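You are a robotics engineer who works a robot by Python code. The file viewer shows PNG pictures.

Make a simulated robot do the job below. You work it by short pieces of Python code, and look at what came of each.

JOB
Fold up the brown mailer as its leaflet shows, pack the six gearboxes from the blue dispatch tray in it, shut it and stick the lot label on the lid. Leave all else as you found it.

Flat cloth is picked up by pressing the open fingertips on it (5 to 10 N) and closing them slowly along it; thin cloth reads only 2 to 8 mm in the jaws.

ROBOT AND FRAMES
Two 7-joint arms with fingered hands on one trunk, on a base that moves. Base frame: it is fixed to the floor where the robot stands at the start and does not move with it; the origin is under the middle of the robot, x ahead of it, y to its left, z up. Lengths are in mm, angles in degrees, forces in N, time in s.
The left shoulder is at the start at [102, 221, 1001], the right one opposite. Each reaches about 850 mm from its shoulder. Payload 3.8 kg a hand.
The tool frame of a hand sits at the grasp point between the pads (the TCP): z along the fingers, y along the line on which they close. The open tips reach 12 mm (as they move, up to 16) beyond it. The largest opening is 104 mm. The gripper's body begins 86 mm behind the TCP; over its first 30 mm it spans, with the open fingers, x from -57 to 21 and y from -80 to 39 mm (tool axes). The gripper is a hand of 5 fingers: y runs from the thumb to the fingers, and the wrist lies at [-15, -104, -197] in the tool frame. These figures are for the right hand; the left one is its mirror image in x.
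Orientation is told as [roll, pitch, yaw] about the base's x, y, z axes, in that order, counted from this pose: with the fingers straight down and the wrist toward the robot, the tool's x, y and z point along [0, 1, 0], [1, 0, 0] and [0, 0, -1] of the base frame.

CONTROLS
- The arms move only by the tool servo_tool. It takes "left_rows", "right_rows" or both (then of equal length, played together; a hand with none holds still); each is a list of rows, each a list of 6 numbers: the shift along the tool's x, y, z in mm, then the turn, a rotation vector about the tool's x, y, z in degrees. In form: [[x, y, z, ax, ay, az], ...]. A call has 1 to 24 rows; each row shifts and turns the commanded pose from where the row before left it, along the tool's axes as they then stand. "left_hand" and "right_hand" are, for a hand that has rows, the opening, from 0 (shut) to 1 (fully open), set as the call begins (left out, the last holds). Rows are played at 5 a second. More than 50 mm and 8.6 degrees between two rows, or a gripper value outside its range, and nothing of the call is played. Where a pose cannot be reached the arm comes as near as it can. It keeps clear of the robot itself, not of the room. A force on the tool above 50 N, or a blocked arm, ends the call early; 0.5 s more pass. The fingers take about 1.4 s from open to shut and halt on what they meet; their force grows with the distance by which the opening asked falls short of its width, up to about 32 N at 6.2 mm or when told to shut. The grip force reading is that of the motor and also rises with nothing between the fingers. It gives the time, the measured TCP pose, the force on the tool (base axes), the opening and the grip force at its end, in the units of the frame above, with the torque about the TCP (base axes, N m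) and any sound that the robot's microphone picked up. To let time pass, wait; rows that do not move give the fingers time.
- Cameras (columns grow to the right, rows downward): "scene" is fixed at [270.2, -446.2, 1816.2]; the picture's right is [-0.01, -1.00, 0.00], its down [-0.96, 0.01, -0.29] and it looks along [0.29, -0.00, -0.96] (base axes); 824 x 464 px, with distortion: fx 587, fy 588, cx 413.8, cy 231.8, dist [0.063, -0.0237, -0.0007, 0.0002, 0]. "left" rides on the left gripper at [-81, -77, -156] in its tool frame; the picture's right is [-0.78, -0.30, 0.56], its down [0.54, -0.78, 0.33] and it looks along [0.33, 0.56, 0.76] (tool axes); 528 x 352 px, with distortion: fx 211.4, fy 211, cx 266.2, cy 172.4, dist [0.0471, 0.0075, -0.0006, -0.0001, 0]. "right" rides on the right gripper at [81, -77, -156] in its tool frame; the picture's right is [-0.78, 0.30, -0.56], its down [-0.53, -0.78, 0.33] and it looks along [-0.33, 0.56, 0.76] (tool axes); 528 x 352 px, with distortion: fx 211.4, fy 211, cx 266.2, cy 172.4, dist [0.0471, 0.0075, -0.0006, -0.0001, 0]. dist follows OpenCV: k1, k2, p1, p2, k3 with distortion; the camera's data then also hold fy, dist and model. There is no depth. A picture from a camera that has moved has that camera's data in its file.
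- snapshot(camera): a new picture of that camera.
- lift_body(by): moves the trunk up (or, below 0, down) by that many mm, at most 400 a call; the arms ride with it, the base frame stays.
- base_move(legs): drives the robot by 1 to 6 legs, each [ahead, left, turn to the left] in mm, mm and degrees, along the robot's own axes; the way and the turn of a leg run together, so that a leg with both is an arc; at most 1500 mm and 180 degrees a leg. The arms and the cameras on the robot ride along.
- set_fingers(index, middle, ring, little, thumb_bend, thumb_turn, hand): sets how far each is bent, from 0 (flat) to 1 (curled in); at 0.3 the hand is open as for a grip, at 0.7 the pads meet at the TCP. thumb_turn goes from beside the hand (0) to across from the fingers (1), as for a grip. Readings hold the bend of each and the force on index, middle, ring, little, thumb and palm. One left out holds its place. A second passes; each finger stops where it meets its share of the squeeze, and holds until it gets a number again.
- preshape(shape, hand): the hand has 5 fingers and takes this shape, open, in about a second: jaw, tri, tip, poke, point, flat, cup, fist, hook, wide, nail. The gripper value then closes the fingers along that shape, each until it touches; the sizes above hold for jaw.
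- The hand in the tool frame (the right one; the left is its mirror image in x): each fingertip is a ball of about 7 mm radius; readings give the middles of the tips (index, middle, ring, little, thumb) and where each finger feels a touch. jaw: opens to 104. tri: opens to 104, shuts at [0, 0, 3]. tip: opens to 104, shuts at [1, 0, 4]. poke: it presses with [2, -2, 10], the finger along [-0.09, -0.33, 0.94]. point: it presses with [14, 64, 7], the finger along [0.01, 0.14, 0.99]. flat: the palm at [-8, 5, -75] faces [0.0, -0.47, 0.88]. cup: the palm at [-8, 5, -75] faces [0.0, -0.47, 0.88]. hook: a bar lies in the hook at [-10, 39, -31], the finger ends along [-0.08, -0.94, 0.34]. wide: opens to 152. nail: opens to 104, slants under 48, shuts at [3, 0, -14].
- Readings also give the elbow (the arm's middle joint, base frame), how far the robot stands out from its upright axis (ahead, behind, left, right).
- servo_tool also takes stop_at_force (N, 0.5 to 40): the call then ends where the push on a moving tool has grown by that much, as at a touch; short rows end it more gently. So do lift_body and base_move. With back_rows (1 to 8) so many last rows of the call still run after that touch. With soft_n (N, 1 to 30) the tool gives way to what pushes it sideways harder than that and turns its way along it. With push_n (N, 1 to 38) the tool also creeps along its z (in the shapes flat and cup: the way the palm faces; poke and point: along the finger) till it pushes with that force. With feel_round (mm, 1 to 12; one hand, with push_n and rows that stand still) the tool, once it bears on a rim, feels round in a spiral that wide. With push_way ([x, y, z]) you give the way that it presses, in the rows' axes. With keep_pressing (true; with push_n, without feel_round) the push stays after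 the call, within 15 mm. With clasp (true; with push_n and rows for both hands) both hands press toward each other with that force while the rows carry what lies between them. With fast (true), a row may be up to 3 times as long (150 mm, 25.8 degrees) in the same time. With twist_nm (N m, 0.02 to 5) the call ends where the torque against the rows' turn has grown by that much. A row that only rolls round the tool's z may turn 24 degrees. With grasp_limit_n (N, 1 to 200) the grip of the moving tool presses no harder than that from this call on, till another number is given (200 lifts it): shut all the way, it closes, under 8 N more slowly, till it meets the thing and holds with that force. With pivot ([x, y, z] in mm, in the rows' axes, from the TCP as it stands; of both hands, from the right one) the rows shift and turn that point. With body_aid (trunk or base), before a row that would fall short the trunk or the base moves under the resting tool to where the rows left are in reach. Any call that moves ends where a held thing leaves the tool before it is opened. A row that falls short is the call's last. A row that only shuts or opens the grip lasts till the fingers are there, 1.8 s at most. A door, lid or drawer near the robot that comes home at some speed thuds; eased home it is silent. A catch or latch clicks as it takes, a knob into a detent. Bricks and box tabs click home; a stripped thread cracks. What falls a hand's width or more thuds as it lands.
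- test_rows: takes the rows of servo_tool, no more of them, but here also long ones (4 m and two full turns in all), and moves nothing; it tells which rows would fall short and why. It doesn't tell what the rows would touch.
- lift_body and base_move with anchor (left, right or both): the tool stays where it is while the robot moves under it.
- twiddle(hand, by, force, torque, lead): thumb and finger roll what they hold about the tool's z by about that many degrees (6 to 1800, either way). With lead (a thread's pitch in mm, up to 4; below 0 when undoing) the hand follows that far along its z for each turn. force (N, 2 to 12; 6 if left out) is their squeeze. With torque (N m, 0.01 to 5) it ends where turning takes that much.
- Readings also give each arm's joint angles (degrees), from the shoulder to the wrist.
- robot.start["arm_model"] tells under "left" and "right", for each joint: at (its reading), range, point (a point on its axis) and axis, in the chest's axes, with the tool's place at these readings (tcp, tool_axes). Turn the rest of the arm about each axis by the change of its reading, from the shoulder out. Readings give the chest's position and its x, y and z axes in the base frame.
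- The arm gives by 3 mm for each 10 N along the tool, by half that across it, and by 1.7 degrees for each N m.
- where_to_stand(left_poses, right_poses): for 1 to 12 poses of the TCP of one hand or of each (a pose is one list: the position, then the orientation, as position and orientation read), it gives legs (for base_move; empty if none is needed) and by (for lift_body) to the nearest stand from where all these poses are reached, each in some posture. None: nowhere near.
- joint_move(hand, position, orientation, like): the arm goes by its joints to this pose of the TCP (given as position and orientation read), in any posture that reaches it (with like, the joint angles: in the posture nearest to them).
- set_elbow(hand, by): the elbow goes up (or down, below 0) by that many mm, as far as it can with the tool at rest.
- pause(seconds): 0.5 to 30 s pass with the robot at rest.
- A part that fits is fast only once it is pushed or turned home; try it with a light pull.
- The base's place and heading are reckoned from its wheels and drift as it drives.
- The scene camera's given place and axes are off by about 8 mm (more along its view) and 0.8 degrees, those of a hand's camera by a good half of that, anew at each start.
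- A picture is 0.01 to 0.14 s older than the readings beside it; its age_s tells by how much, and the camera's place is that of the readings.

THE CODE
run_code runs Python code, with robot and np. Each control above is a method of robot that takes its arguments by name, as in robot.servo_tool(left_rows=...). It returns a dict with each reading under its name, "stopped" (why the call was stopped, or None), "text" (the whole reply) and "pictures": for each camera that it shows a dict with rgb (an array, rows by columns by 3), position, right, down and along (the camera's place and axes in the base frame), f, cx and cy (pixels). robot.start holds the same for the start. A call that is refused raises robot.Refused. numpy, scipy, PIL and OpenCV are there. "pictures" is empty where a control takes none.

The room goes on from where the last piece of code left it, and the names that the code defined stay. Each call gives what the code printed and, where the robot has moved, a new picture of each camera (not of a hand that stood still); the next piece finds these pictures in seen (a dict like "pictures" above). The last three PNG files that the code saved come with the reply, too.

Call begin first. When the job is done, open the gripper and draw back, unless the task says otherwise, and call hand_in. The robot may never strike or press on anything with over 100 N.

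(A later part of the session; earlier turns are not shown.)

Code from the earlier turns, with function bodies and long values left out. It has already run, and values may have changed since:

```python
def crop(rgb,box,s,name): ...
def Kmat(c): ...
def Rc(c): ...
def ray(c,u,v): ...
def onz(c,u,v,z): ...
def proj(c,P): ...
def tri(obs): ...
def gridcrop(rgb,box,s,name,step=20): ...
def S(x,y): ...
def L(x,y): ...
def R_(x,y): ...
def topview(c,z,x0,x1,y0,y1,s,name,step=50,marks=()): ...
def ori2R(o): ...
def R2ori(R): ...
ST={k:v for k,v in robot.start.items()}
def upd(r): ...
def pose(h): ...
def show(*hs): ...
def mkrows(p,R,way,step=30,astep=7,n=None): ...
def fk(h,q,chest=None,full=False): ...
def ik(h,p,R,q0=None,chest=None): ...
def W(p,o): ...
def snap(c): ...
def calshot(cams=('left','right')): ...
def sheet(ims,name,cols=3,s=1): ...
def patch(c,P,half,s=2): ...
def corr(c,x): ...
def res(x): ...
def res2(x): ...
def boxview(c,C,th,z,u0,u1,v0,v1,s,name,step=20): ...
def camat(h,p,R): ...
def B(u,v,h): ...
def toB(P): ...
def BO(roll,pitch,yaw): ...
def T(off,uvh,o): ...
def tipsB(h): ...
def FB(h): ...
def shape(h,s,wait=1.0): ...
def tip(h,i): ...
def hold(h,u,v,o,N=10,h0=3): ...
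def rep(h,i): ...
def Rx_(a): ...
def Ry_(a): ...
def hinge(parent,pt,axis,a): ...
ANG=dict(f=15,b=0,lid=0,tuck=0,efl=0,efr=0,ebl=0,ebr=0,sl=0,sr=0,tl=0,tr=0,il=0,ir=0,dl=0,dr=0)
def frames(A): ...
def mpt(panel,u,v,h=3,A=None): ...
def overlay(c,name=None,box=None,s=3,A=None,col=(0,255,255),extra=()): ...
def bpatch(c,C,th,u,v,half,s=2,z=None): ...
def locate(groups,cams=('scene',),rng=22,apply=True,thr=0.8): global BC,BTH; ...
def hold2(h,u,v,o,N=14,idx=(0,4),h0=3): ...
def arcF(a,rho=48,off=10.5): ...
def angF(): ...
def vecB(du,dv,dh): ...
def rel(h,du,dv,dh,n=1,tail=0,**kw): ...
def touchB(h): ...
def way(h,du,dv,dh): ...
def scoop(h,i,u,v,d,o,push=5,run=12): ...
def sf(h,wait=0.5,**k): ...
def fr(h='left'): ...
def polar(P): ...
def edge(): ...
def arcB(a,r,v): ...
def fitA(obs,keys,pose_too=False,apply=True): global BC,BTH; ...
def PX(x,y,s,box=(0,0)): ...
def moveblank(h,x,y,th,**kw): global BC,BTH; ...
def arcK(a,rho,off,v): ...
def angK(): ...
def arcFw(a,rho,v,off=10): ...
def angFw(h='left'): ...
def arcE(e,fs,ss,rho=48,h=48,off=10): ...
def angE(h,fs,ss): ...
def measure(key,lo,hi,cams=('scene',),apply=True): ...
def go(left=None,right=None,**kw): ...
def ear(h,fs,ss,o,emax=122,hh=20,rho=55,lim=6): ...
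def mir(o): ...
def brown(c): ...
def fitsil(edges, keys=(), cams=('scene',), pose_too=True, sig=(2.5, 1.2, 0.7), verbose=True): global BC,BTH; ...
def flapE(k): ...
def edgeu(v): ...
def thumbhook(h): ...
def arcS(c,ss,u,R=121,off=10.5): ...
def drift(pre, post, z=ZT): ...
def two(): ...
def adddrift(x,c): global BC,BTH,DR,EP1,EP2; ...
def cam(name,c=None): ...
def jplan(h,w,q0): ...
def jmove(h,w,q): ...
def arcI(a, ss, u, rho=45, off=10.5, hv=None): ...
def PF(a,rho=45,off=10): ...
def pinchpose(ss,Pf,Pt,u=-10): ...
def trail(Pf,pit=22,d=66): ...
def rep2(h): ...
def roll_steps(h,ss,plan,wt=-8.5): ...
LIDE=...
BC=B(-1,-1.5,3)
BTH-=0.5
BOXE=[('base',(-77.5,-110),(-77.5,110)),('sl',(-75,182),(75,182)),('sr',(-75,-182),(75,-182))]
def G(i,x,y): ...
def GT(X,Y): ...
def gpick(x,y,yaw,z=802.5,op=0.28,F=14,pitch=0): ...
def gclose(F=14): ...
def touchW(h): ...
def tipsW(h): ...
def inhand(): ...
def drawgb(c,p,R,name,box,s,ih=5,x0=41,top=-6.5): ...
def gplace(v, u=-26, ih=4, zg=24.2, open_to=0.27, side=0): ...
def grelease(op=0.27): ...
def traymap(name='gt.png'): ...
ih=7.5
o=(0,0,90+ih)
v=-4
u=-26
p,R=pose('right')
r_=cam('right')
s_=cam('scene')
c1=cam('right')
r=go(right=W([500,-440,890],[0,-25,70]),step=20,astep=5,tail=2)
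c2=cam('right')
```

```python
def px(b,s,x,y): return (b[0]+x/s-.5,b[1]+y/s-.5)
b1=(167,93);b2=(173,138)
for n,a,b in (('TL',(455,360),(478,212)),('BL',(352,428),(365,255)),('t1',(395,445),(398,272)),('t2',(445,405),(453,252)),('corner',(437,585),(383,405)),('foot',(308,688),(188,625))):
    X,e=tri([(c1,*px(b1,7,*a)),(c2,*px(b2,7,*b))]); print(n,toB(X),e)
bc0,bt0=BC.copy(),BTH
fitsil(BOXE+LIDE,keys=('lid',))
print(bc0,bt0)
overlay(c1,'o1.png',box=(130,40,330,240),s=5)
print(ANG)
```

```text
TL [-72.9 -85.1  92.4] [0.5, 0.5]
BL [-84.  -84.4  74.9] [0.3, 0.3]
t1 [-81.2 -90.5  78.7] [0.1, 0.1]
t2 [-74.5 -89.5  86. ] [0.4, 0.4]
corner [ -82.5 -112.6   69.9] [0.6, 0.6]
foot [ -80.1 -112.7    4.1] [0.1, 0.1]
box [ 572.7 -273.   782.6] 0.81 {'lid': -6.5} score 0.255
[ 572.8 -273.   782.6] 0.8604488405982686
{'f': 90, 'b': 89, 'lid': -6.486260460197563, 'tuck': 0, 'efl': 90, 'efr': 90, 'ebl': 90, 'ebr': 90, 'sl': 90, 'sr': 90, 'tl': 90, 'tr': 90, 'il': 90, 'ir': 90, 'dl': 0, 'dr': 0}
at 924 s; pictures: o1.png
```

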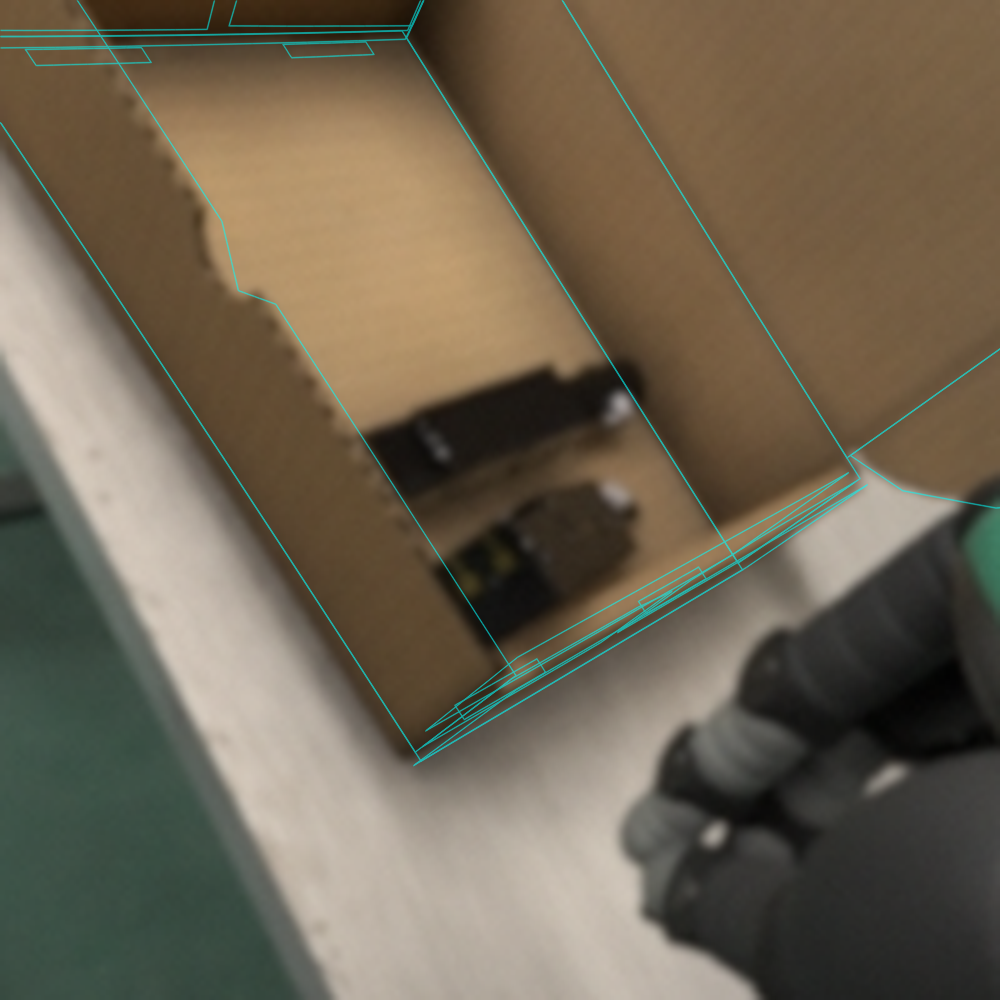

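```python
r=go(right=T([0,0,0],(-66,-150,135),(0,0,90)),step=20,astep=5,tail=1); show('right')
shape('right','tip',0.5)
upd(robot.servo_tool(right_rows=[[0]*6]*6,right_hand=0.40,grasp_limit_n=200)); print(ST['right_fingertips'],ST['right_width'])
r=go(right=T([0,0,0],(-66,-96,112),(0,0,93)),step=10,astep=5,tail=2); show('right'); print(tipsB('right'))
c=cam('right'); im=np.clip((c['rgb']/255.)**0.6*255,0,255).astype(np.uint8); crop(im,(170,130,350,290),5,'r.png')
s_=cam('scene'); crop(s_['rgb'],(320,200,440,300),7,'sc.png')
```

```text
right p [ 509.7 -423.9  913.2] o [ 0.1  0.2 91. ] F [-0.2  0.4  0.3] w 0.0 ff [0.1, 0.0, 0.0, 0.0, 0.1, 0.0] q [62, 45, -32, 101, 94, -96, -46]
right tip [[0.2, 58.4, 2.8], [-9.6, -3.6, -47.0], [-25.1, -8.5, -55.2], [-35.3, -7.6, -61.5], [-0.5, -59.8, 3.0]]
[[0.3, 29.2, 3.9], [-9.6, -3.6, -47.0], [-25.0, -7.0, -55.4], [-35.6, -7.7, -61.8], [-0.5, -29.3, 4.0]] 40.9
right p [ 509.6 -368.7  890.6] o [-0.3  0.1 93.5] F [-0.2  0.1  0.3] w 40.9 ff [0.0, 0.0, 0.0, 0.0, 0.0, 0.0] q [62, 38, -37, 102, 90, -93, -45]
[[ -66.1  -65.7  107.1]
 [ -55.   -97.9  158.2]
 [ -39.5 -100.5  166.6]
 [ -28.9 -100.7  173.1]
 [ -62.6 -124.1  107.2]]
at 934 s; pictures: scene, right, r.png, sc.png
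```

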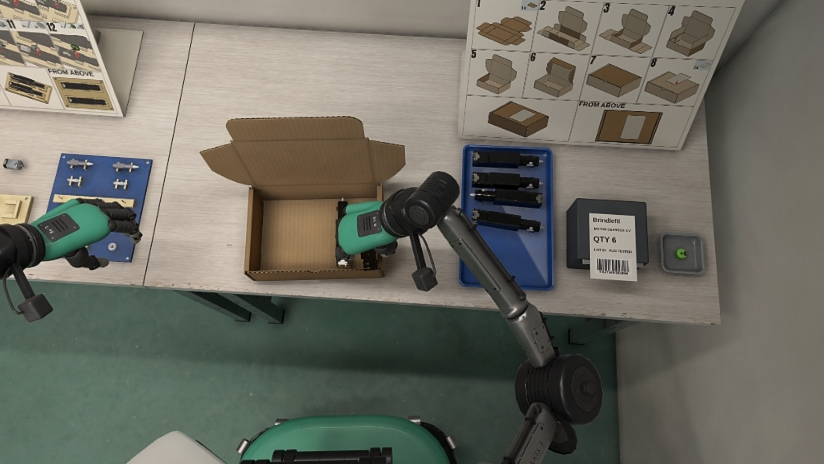

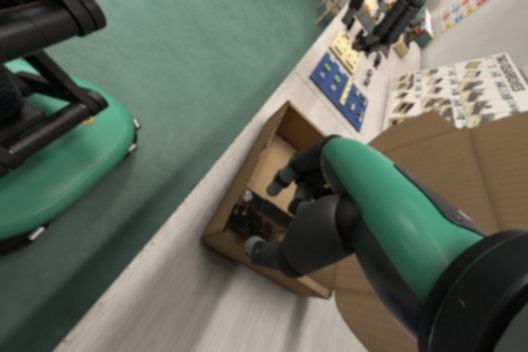

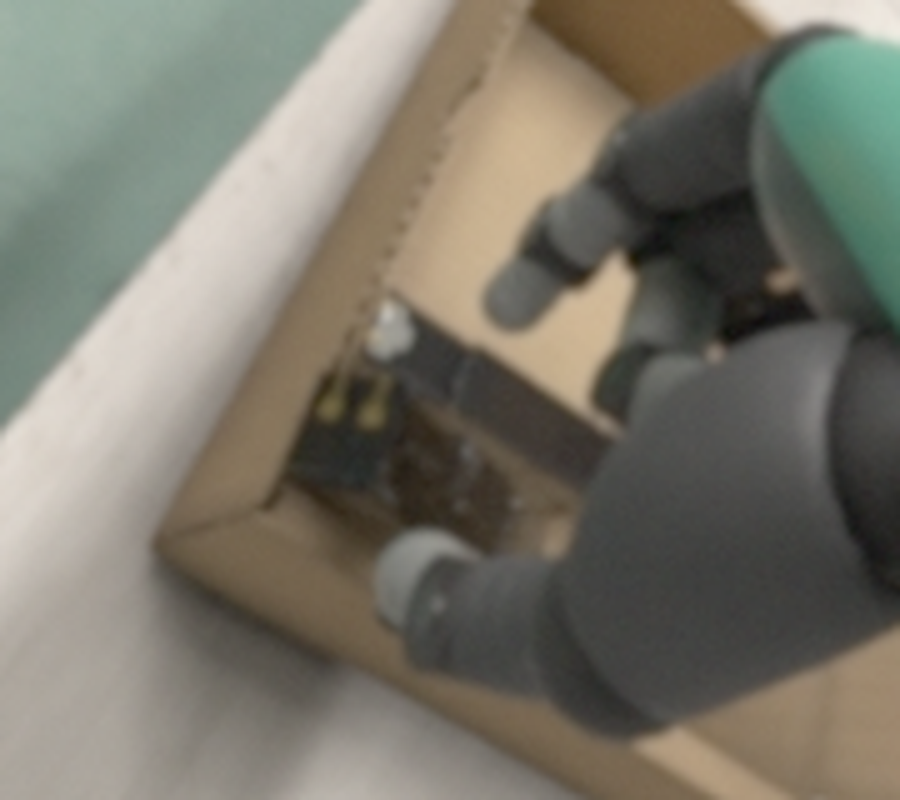

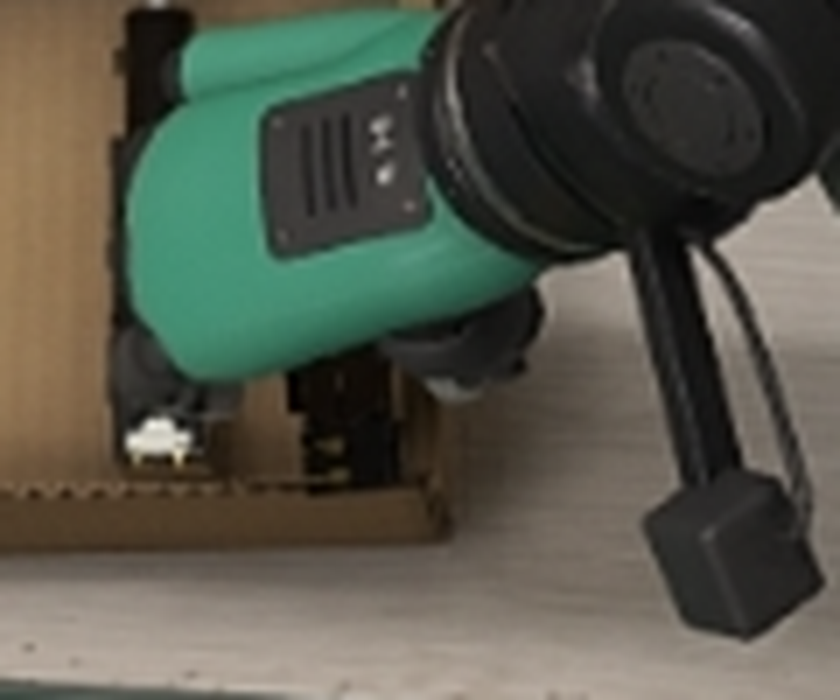

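```python
b3=(170,130); c3=c
for n,a,b in (('t1',(395,445),(332,408)),('t2',(445,405),(372,412)),('BL',(352,428),(325,372)),('BR',(425,535),(287,462)),('TR',(522,465),(385,490)),('corner',(437,585),(268,508)),('foot',(308,688),(155,545))):
    X,e=tri([(c1,*px(b1,7,*a)),(c3,*px(b3,5,*b))]); print(n,toB(X),e)
for n,a,b in (('t1',(398,272),(332,408)),('t2',(453,252),(372,412)),('corner',(383,405),(268,508))):
    X,e=tri([(c2,*px(b2,7,*a)),(c3,*px(b3,5,*b))]); print(n,toB(X),e)
for n,a,b in (('t1',(335,472),(332,408)),('t2',(333,442),(372,412))):
    X,e=tri([(s_,*px((320,200),7,*a)),(c3,*px(b3,5,*b))]); print('scene',n,toB(X),e)
overlay(c3,'o1.png',box=(170,130,350,290),s=5,extra=[tipsW('right')[0],tipsW('right')[4]]);
```

```text
t1 [-80.4 -90.8  76.9] [0.8, 0.8]
t2 [-75.7 -90.9  87.1] [1.4, 1.4]
BL [-85.2 -85.3  76.8] [0.6, 0.6]
BR [ -84.1 -105.3   76.6] [0.2, 0.2]
TR [ -67.2 -103.6   86. ] [0.1, 0.1]
corner [ -80.5 -112.    66.5] [0.4, 0.4]
foot [ -81.6 -113.4    6.4] [0.7, 0.7]
t1 [-82.4 -93.   80.6] [0.3, 0.3]
t2 [-77.1 -92.8  88.4] [0.0, 0.0]
corner [ -81.5 -112.7   70.1] [0.2, 0.2]
scene t1 [-77.7 -91.4  75.3] [2.7, 2.7]
scene t2 [-72.5 -91.4  83.6] [2.9, 2.9]
at 934 s; pictures: o1.png
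```

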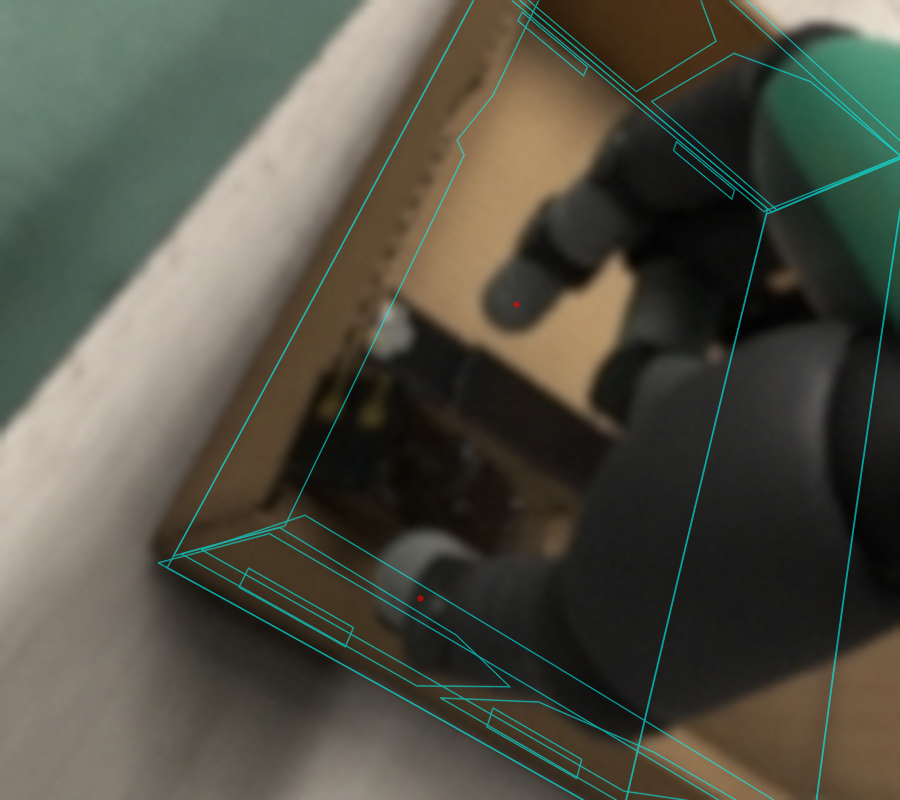

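```python
r=go(right=T([0,0,0],(-69,-95.5,84),(0,0,93)),step=4,stop_at_force=3,tail=2); show('right'); print(tipsB('right')[[0,4]])
if not r['stopped']:
    upd(robot.servo_tool(right_rows=[[0]*6]*8,right_hand=0.0,grasp_limit_n=9)); show('right'); print(tipsB('right')[[0,4]],touchB('right'))
c=cam('right'); im=np.clip((c['rgb']/255.)**0.6*255,0,255).astype(np.uint8); crop(im,(170,130,350,290),5,'r.png')
```

```text
right p [ 506.9 -368.3  862.5] o [-0.3  0.1 93.6] F [-0.3  0.5  1. ] w 40.9 ff [0.1, 0.0, 0.0, 0.0, 0.1, 0.0] q [58, 39, -37, 102, 88, -90, -47]
[[ -68.9  -65.2   79. ]
 [ -65.2 -123.6   79.1]]
right p [ 507.  -368.3  862.5] o [-0.3  0.1 93.6] F [-0.1  0.5  1. ] w 18.0 ff [8.8, 0.0, 0.1, 0.0, 8.8, 0.1] q [58, 39, -37, 102, 88, -90, -47]
[[ -69.6  -79.2   79.2]
 [ -66.5 -111.2   80.5]] [[-67.4, -82.0, 78.6], None, None, None, [-66.4, -105.2, 80.0]]
at 939 s; pictures: scene, right, r.png
```

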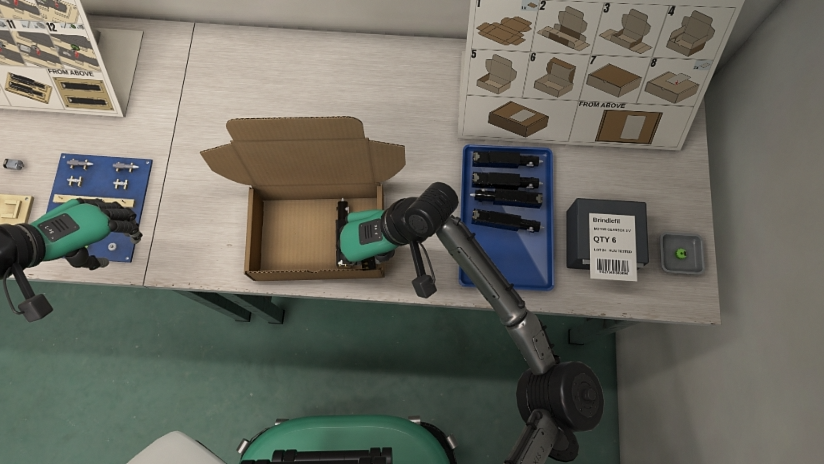

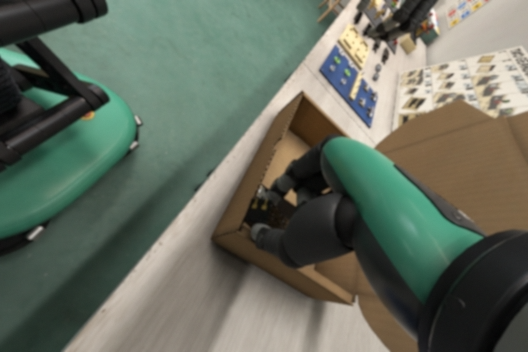

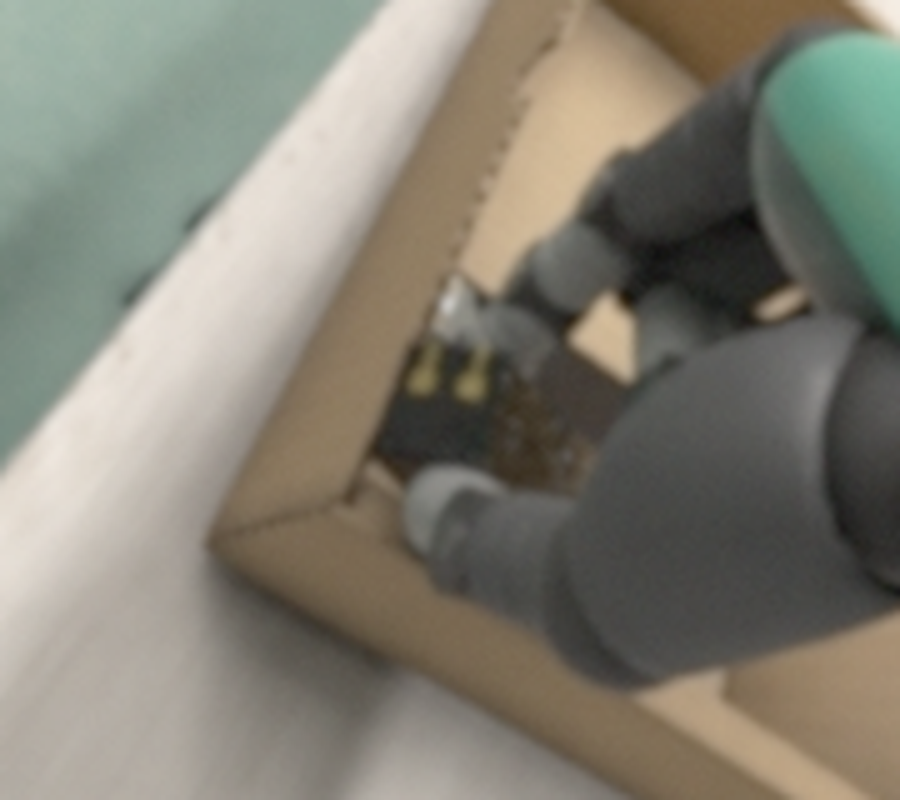

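```python
r=go(right=[T([0,0,0],(-68,-94,87),(0,0,93)),T([0,0,0],(-58,-76,86),(0,0,90))],step=3,astep=1,stop_at_force=5,tail=2); show('right'); print(tipsB('right')[[0,4]])
if not r['stopped']:
    r=go(right=[T([0,0,0],(-52,-72,74),(0,0,90))],step=3,astep=1,stop_at_force=3,tail=2); show('right'); print(tipsB('right')[[0,4]],touchB('right'))
c=cam('right'); im=np.clip((c['rgb']/255.)**0.6*255,0,255).astype(np.uint8); crop(im,(170,130,350,290),5,'r.png')
s_=cam('scene'); crop(s_['rgb'],(300,180,420,290),7,'sc.png')
```

```text
right p [ 517.5 -349.   864.9] o [-0.1  0.3 90.8] F [ 0.1  0.3 -0.2] w 17.9 ff [8.9, 0.0, 0.0, 0.0, 8.8, 0.0] q [60, 36, -39, 101, 85, -89, -43]
[[-58.1 -59.9  81.5]
 [-56.6 -92.   83. ]]
right p [ 523.2 -344.9  851.5] o [-0.1  0.3 90.8] F [-0.2 -0.9 -0.6] w 17.9 ff [8.9, 0.1, 0.0, 0.0, 8.9, 0.0] q [60, 35, -40, 99, 84, -88, -45]
[[-50.8 -55.3  68.1]
 [-50.8 -88.   69.6]] [[-50.8, -59.5, 68.2], None, None, None, [-50.7, -82.0, 68.1]]
at 943 s; pictures: scene, right, r.png, sc.png
```

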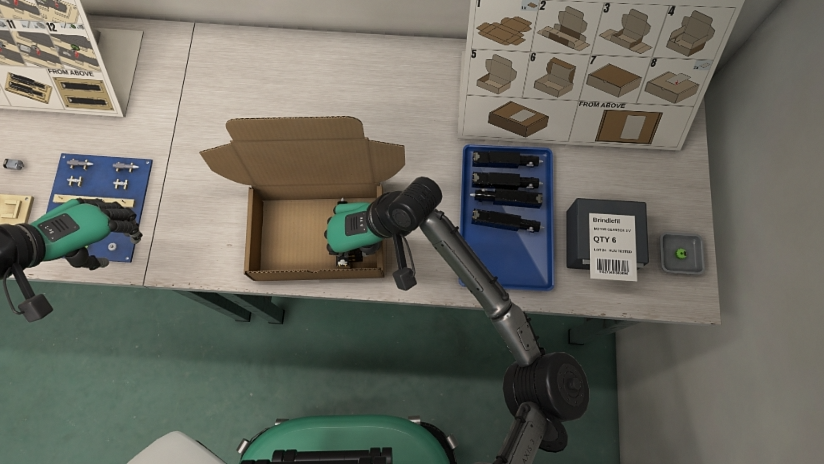

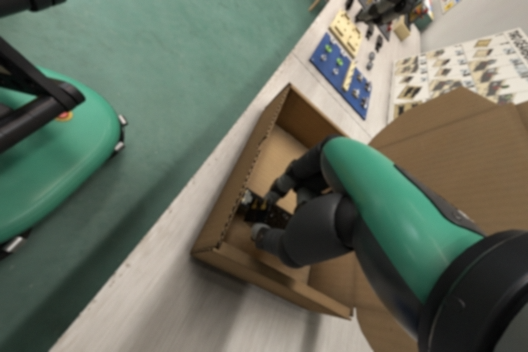

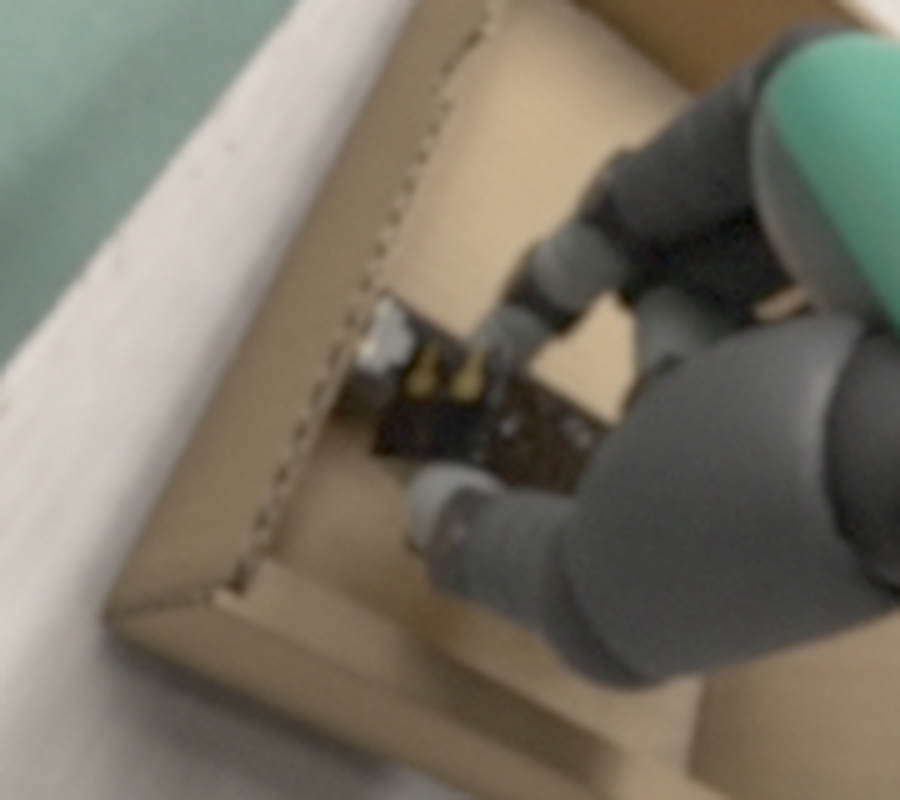

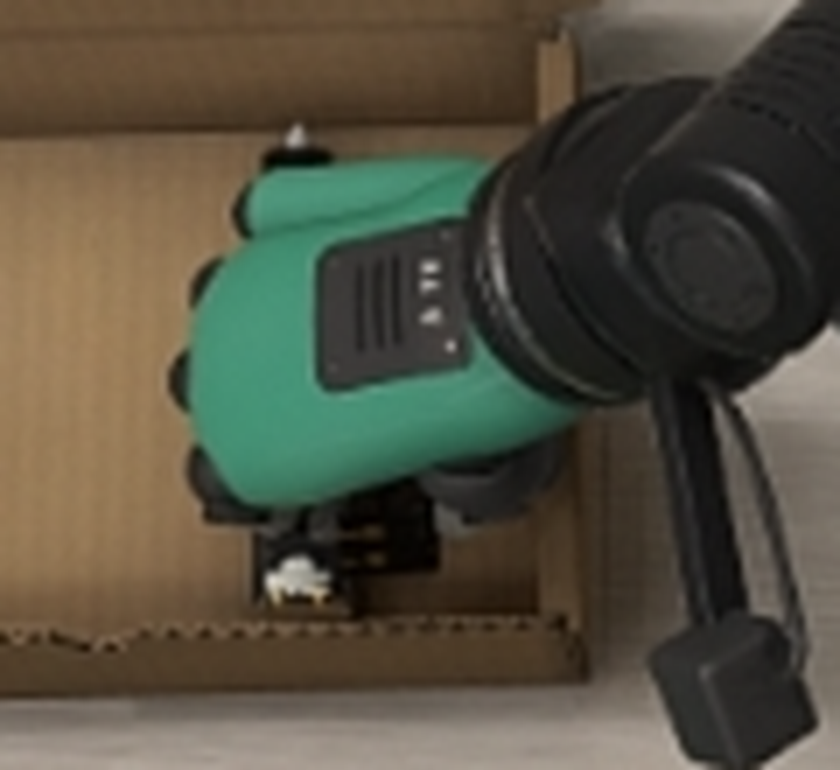

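```python
for hh in (62,52,44):
    r=go(right=[T([0,0,0],(-51,-71.5,hh),(0,0,90))],step=2,astep=1,stop_at_force=2,tail=3); show('right'); print(tipsB('right')[[0,4]],touchB('right'),FB('right'))
    if r['stopped'] or np.linalg.norm(ST['right_force'])>1.5: break
c=cam('right'); im=np.clip((c['rgb']/255.)**0.6*255,0,255).astype(np.uint8); crop(im,(170,130,350,290),5,'r.png')
s_=cam('scene'); crop(s_['rgb'],(300,180,420,290),7,'sc.png')
```

```text
right p [ 523.8 -344.9  840.4] o [-0.2  0.3 90.8] F [-0.1 -0.6 -0.1] w 17.9 ff [8.7, 0.1, 0.0, 0.0, 8.7, 0.1] q [59, 35, -40, 98, 84, -87, -46]
[[-50.2 -55.3  57. ]
 [-50.2 -88.   58.5]] [[-49.7, -59.5, 57.5], None, None, None, [-49.7, -82.4, 58.2]] [-0.1 -0.6 -0.1]
right p [ 523.7 -345.   830.9] o [-0.2  0.3 90.8] F [ 1.6  0.1 -0.6] w 17.9 ff [8.8, 0.0, 0.1, 0.1, 8.8, 0.1] q [58, 35, -40, 98, 83, -86, -46]
[[-50.3 -55.4  47.5]
 [-50.3 -88.1  49. ]] [[-49.6, -59.2, 47.5], None, None, None, [-50.8, -82.1, 48.2]] [ 1.6  0.1 -0.6]
at 947 s; pictures: scene, right, r.png, sc.png
```

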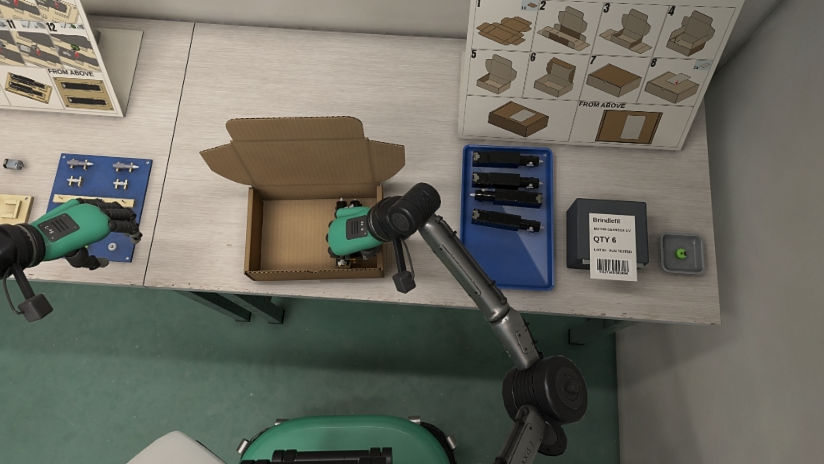

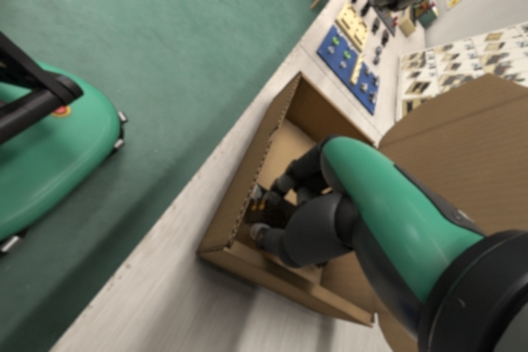

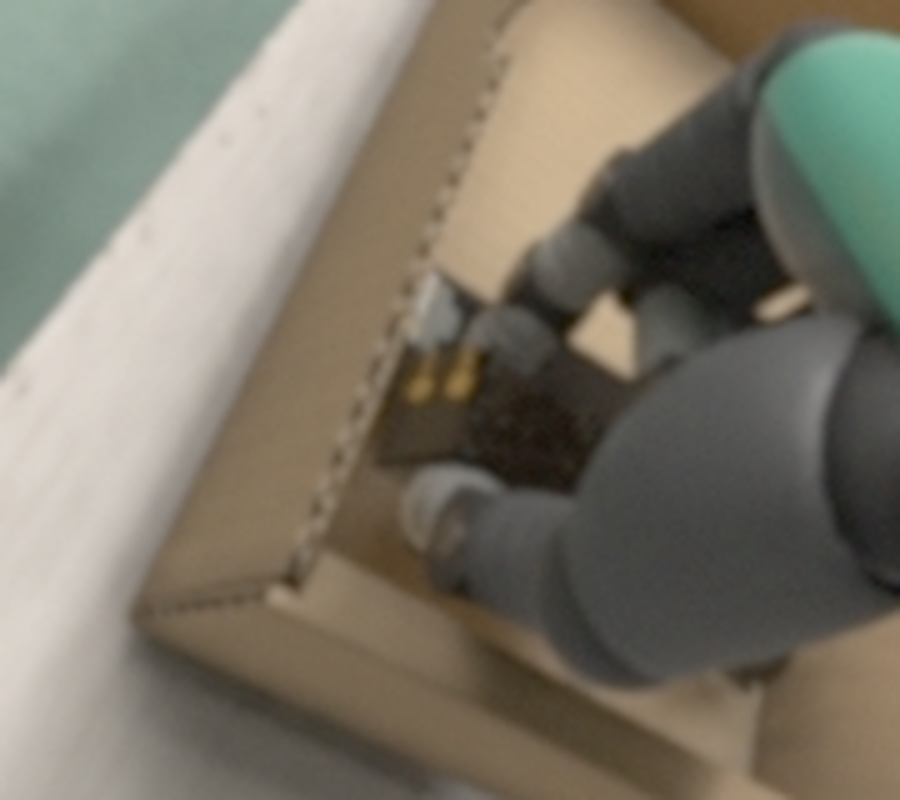

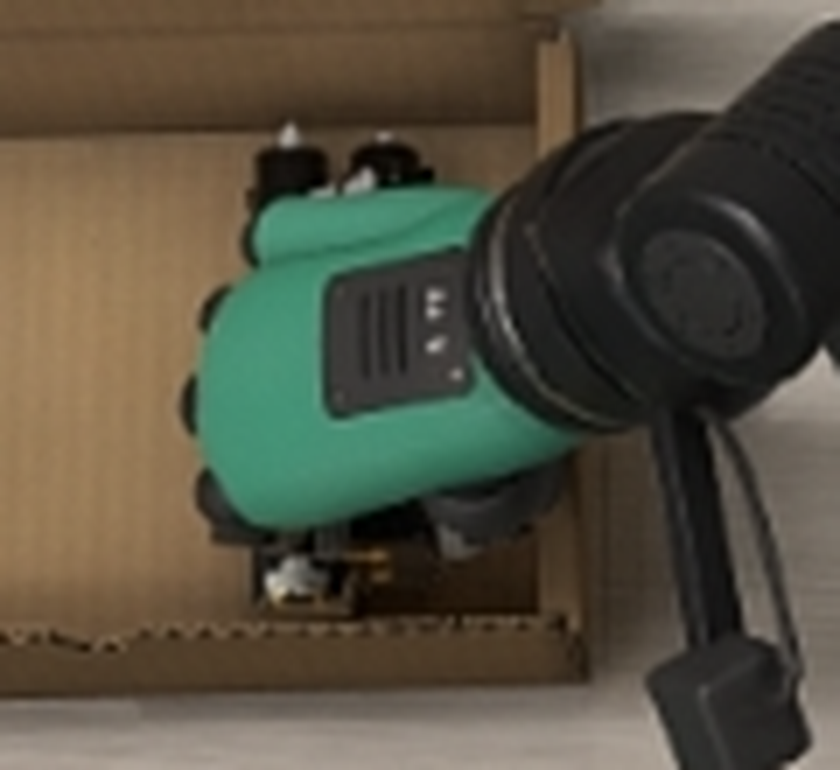

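```python
r=go(right=[T([0,0,0],(-51,-72,44),(0,0,90))],step=2,astep=1,stop_at_force=2,tail=3); show('right'); print(tipsB('right')[[0,4]],touchB('right'),FB('right'))
upd(robot.servo_tool(right_rows=[[0]*6]*4,right_hand=0.25)); show('right')
p,R=pose('right'); go(right=(p+[0,3,25],R),step=6,sync=True); go(right=(p+[0,0,95],R),step=25)
r=go(right=W([500,-500,935],[0,0,50]),step=20,astep=5,tail=2); show('right')
s_=cam('scene'); crop(s_['rgb'],(190,100,420,300),5,'sc.png')
boxview(s_,BC,BTH,806,-100,100,-130,130,4,'bv.png');
```

```text
right p [ 523.3 -344.5  822.7] o [-0.2  0.3 90.8] F [-0.8  0.6  0.3] w 16.4 ff [8.5, 0.0, 0.0, 0.0, 8.5, 0.1] q [57, 35, -41, 98, 82, -85, -47]
[[-50.7 -54.9  39.3]
 [-50.7 -87.6  40.8]] [[-50.4, -58.4, 38.9], None, None, None, [-50.2, -82.1, 40.4]] [-0.8  0.6  0.3]
right p [ 523.4 -344.3  822.8] o [-0.1  0.3 90.8] F [ 1.  -0.1 -0.4] w 24.1 ff [0.0, 0.1, 0.0, 0.1, 0.6, 0.0] q [57, 35, -41, 98, 82, -85, -47]
right p [ 500.2 -501.8  934.8] o [ 0.  -0.4 50.2] F [-0.1  0.  -0.5] w 24.1 ff [0.0, 0.0, 0.1, 0.0, 0.0, 0.0] q [45, 65, -16, 118, 88, -80, -13]
at 955 s; pictures: scene, right, sc.png, bv.png
```

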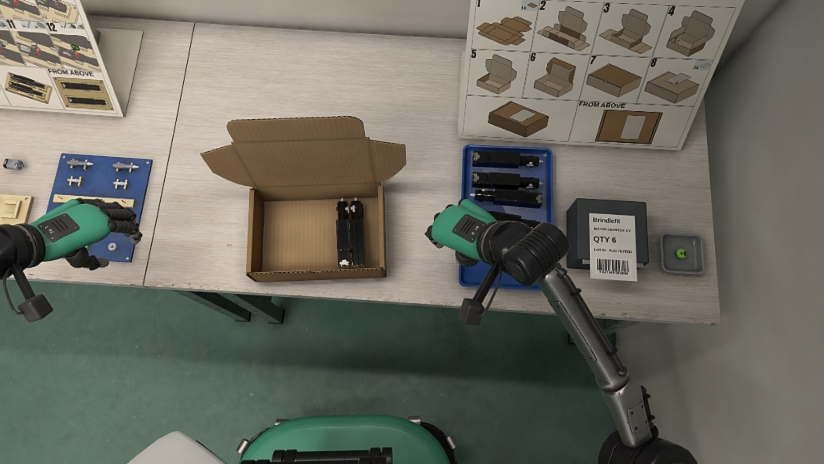

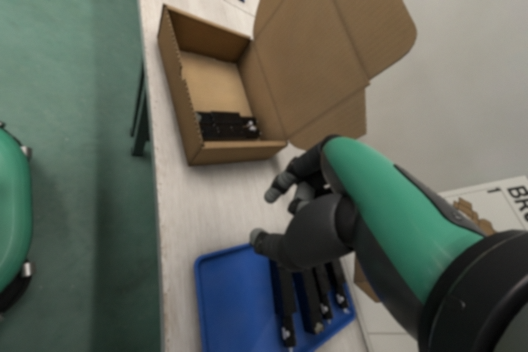

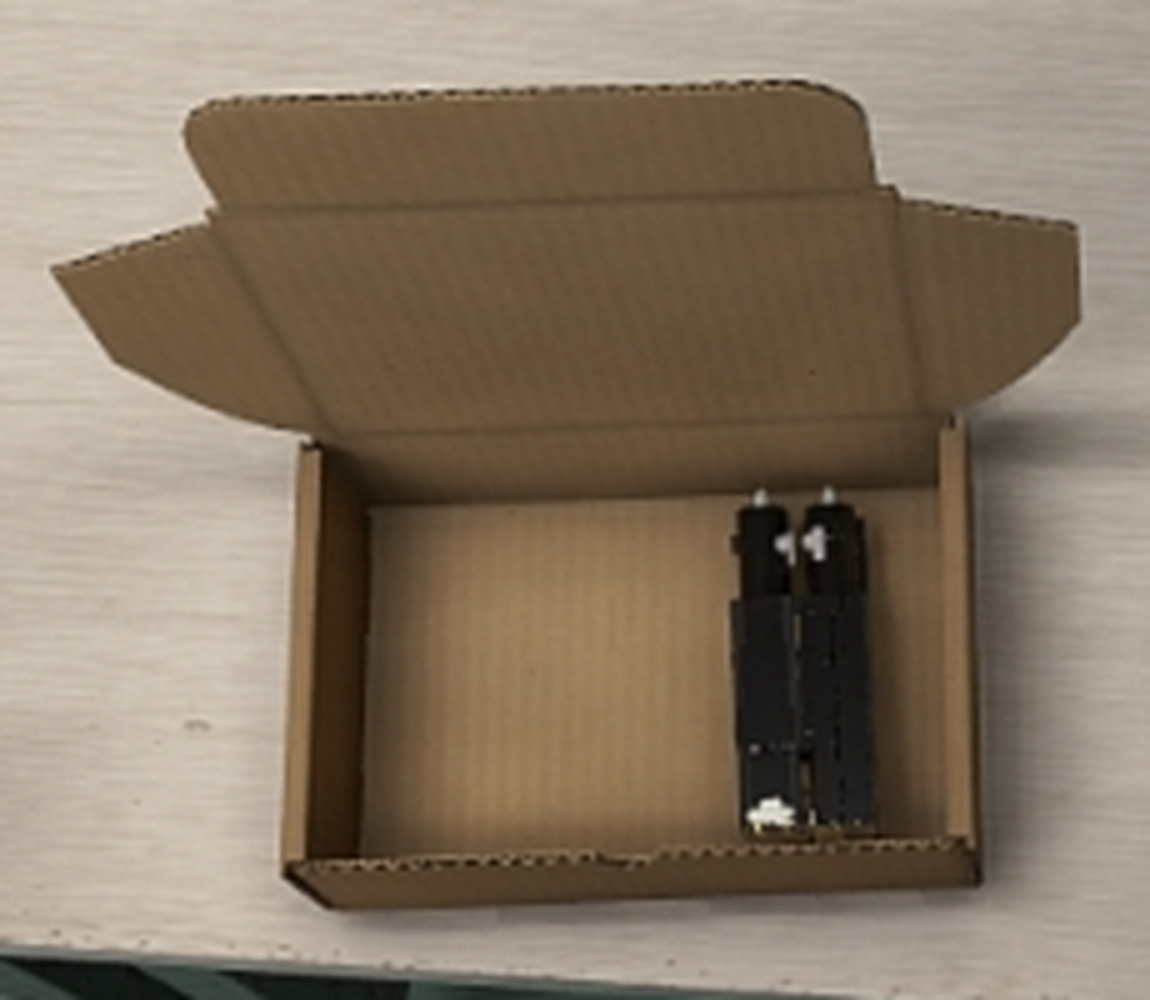

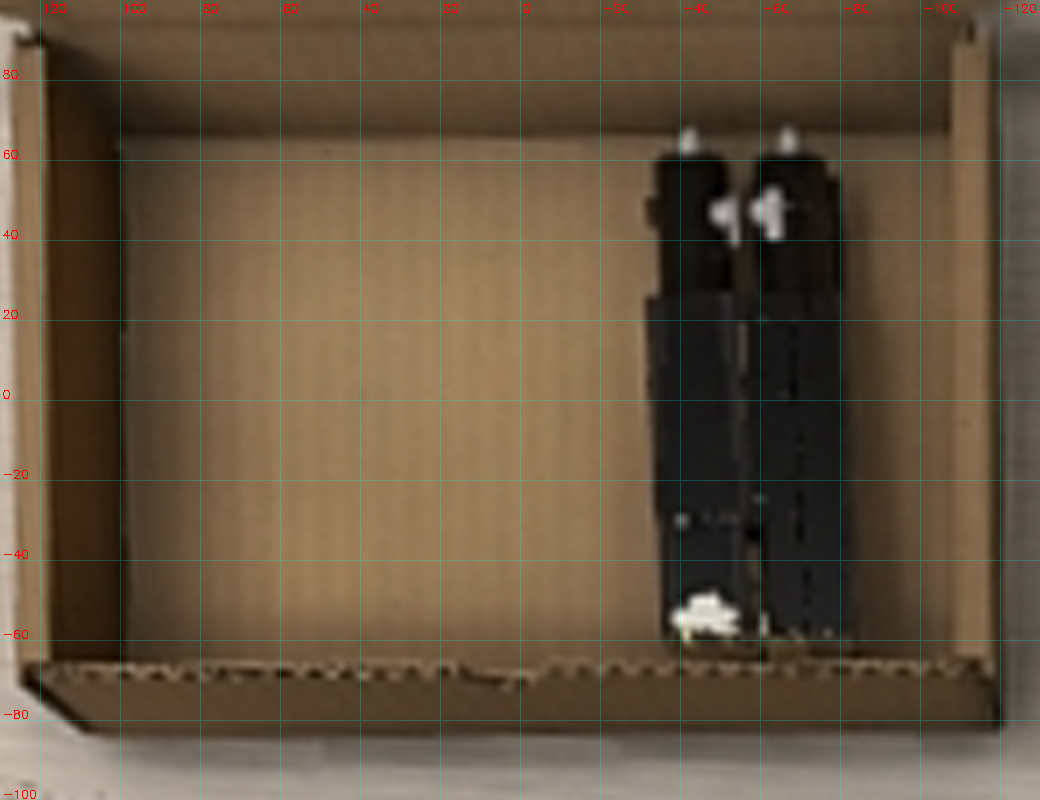

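```python
fitsil(BOXE+LIDE,keys=('lid',))
shape('right','jaw',0.3)
r=go(right=W([560,-570,900],[0,0,10]),step=20,astep=5,right_hand=0.26,tail=1); show('right')
r=gpick(597,-592,-11,z=808,op=0.26); print(r['stopped'])
r_=cam('right'); im=np.clip((r_['rgb']/255.)**0.7*255,0,255).astype(np.uint8); crop(im,(180,120,400,300),4,'r.png')
```

```text
box [ 571.7 -275.5  782.6] 1.58 {'lid': -6.5} score 0.255
Traceback (most recent call last):
  File "code106", line 2, in <module>
    shape('right','jaw',0.3)
    ~~~~~^^^^^^^^^^^^^^^^^^^
  File "code15", line 16, in shape
    upd(robot.preshape(shape=s,hand=h)); upd(robot.pause(seconds=wait)); print(h,s,ST[h+'_fingertips'])
                                             ~~~~~~~~~~~^^^^^^^^^^^^^^
Refused: 0.3 is not a number from 0.5 to 30
at 957 s; pictures: scene, right
```

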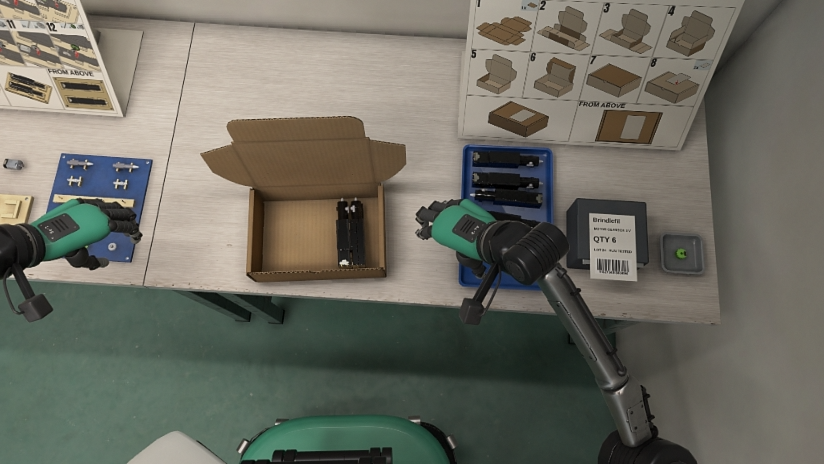

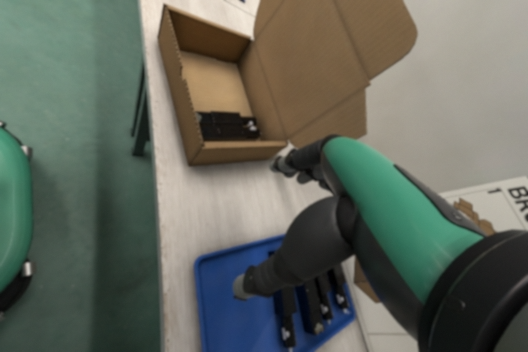

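```python
r=go(right=W([560,-570,900],[0,0,10]),step=20,astep=5,right_hand=0.26,tail=1); show('right')
r=gpick(597.5,-592,-11,z=807.5,op=0.26); print(r['stopped'])
r_=cam('right'); im=np.clip((r_['rgb']/255.)**0.7*255,0,255).astype(np.uint8); crop(im,(180,120,400,300),4,'r.png')
```

```text
right p [ 559.3 -572.5  899.3] o [0.1 0.  9.9] F [ 0.  -1.   0.4] w 27.0 ff [0.0, 0.1, 0.0, 0.1, 0.1, 0.1] q [43, 66, -19, 114, 63, -76, 21]
STOPPED: stopped in row 5 (right hand): the force on the tool changed by as much as was asked; the commanded pose now lies on the row's line, as far along as the tool got
right p [ 597.2 -592.2  812.7] o [  0.4  -0.2 -11. ] F [-0.4  0.7 -0.7] w 27.0 ff [0.0, 0.0, 0.0, 0.1, 0.0, 0.0] q [42, 58, -28, 106, 41, -73, 41]
stopped in row 5 (right hand): the force on the tool changed by as much as was asked; the commanded pose now lies on the row's line, as far along as the tool got
at 964 s; pictures: scene, right, r.png
```

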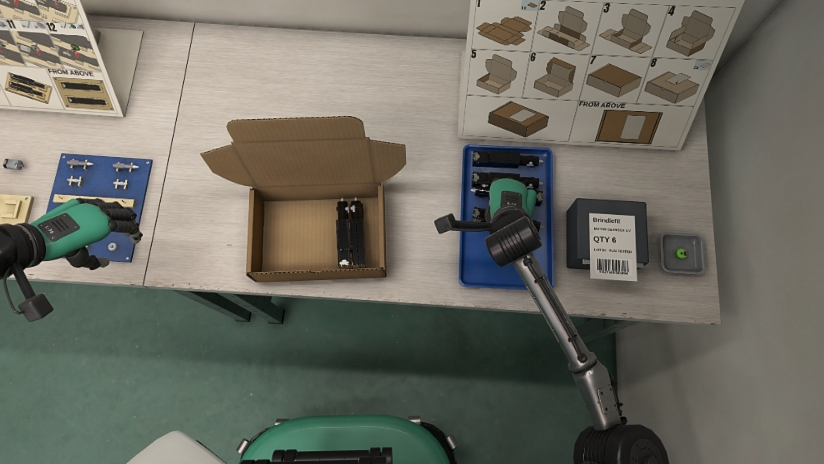

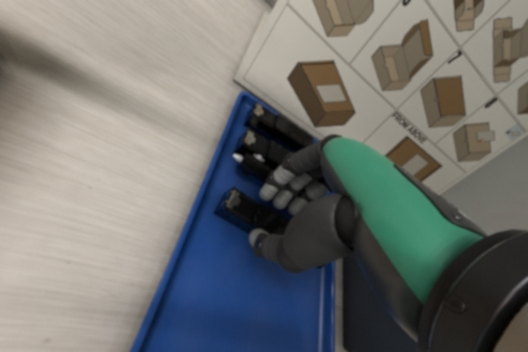

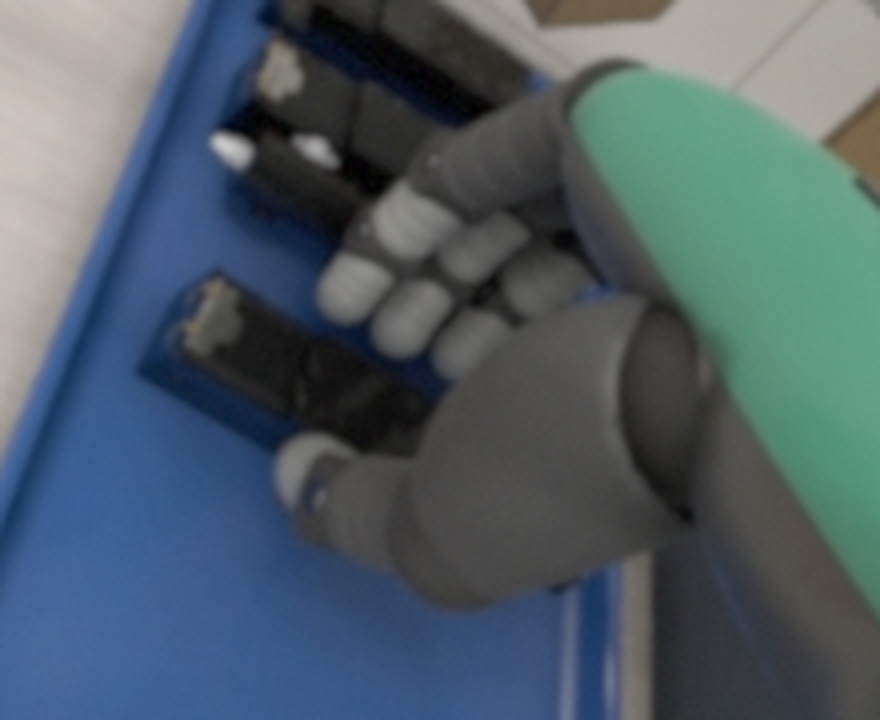

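```python
r=go(right=[W([593.5,-591.5,812],[0,0,-11]),W([593.5,-591.5,807],[0,0,-11])],step=2,stop_at_force=3,tail=1); show('right')
ST['right_touch']=None; gclose(8); print(touchW('right'))
p,R=pose('right')
if ST['right_width']>12:
    r=go(right=W([548,-590,p[2]-0.5],[0,0,0]),step=5,astep=1.5,stop_at_force=5,tail=1); show('right'); print(r['stopped'])
    upd(robot.servo_tool(right_rows=[[0]*6]*4,right_hand=0.32,grasp_limit_n=200)); show('right')
r_=cam('right'); im=np.clip((r_['rgb']/255.)**0.7*255,0,255).astype(np.uint8); crop(im,(180,120,400,300),4,'r.png')
```

```text
right p [ 594.1 -590.2  806.9] o [ -0.1  -0.1 -11.1] F [-0.3  0.6  0.9] w 27.0 ff [0.1, 0.3, 0.1, 0.0, 0.0, 0.1] q [41, 58, -28, 106, 40, -73, 42]
19.9 [4.2, 1.9, 1.3, 0.0, 7.2, 0.0] [[5.9, 17.3, 4.0], [-11.1, 15.3, 3.0], [-27.7, 15.0, 0.8], [-43.1, 13.8, -12.3], [-0.1, -16.5, 3.1]] [-0.4, 0.0, -0.1] [[7.3, 12.3, 3.9], [-10.7, 9.7, 3.8], [-27.3, 9.0, 0.2], None, [0.1, -12.4, 3.0]]
[[607.8, -585.4, 802.6], [601.8, -602.6, 802.7], [597.9, -618.7, 806.4], None, [582.2, -587.7, 803.5]]
right p [ 548.6 -588.4  806.7] o [-0.3 -0.2 -0.3] F [-0.2 -0.3  2. ] w 19.8 ff [4.3, 2.1, 1.8, 0.1, 7.8, 0.1] q [30, 70, -23, 115, 50, -63, 36]
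None
right p [ 548.6 -589.7  805.8] o [-0.2 -0.1 -0.3] F [ 0.6 -0.6 -0.1] w 32.9 ff [0.0, 0.1, 0.0, 0.0, 0.1, 0.0] q [30, 70, -23, 115, 50, -63, 36]
at 972 s; pictures: scene, right, r.png
```

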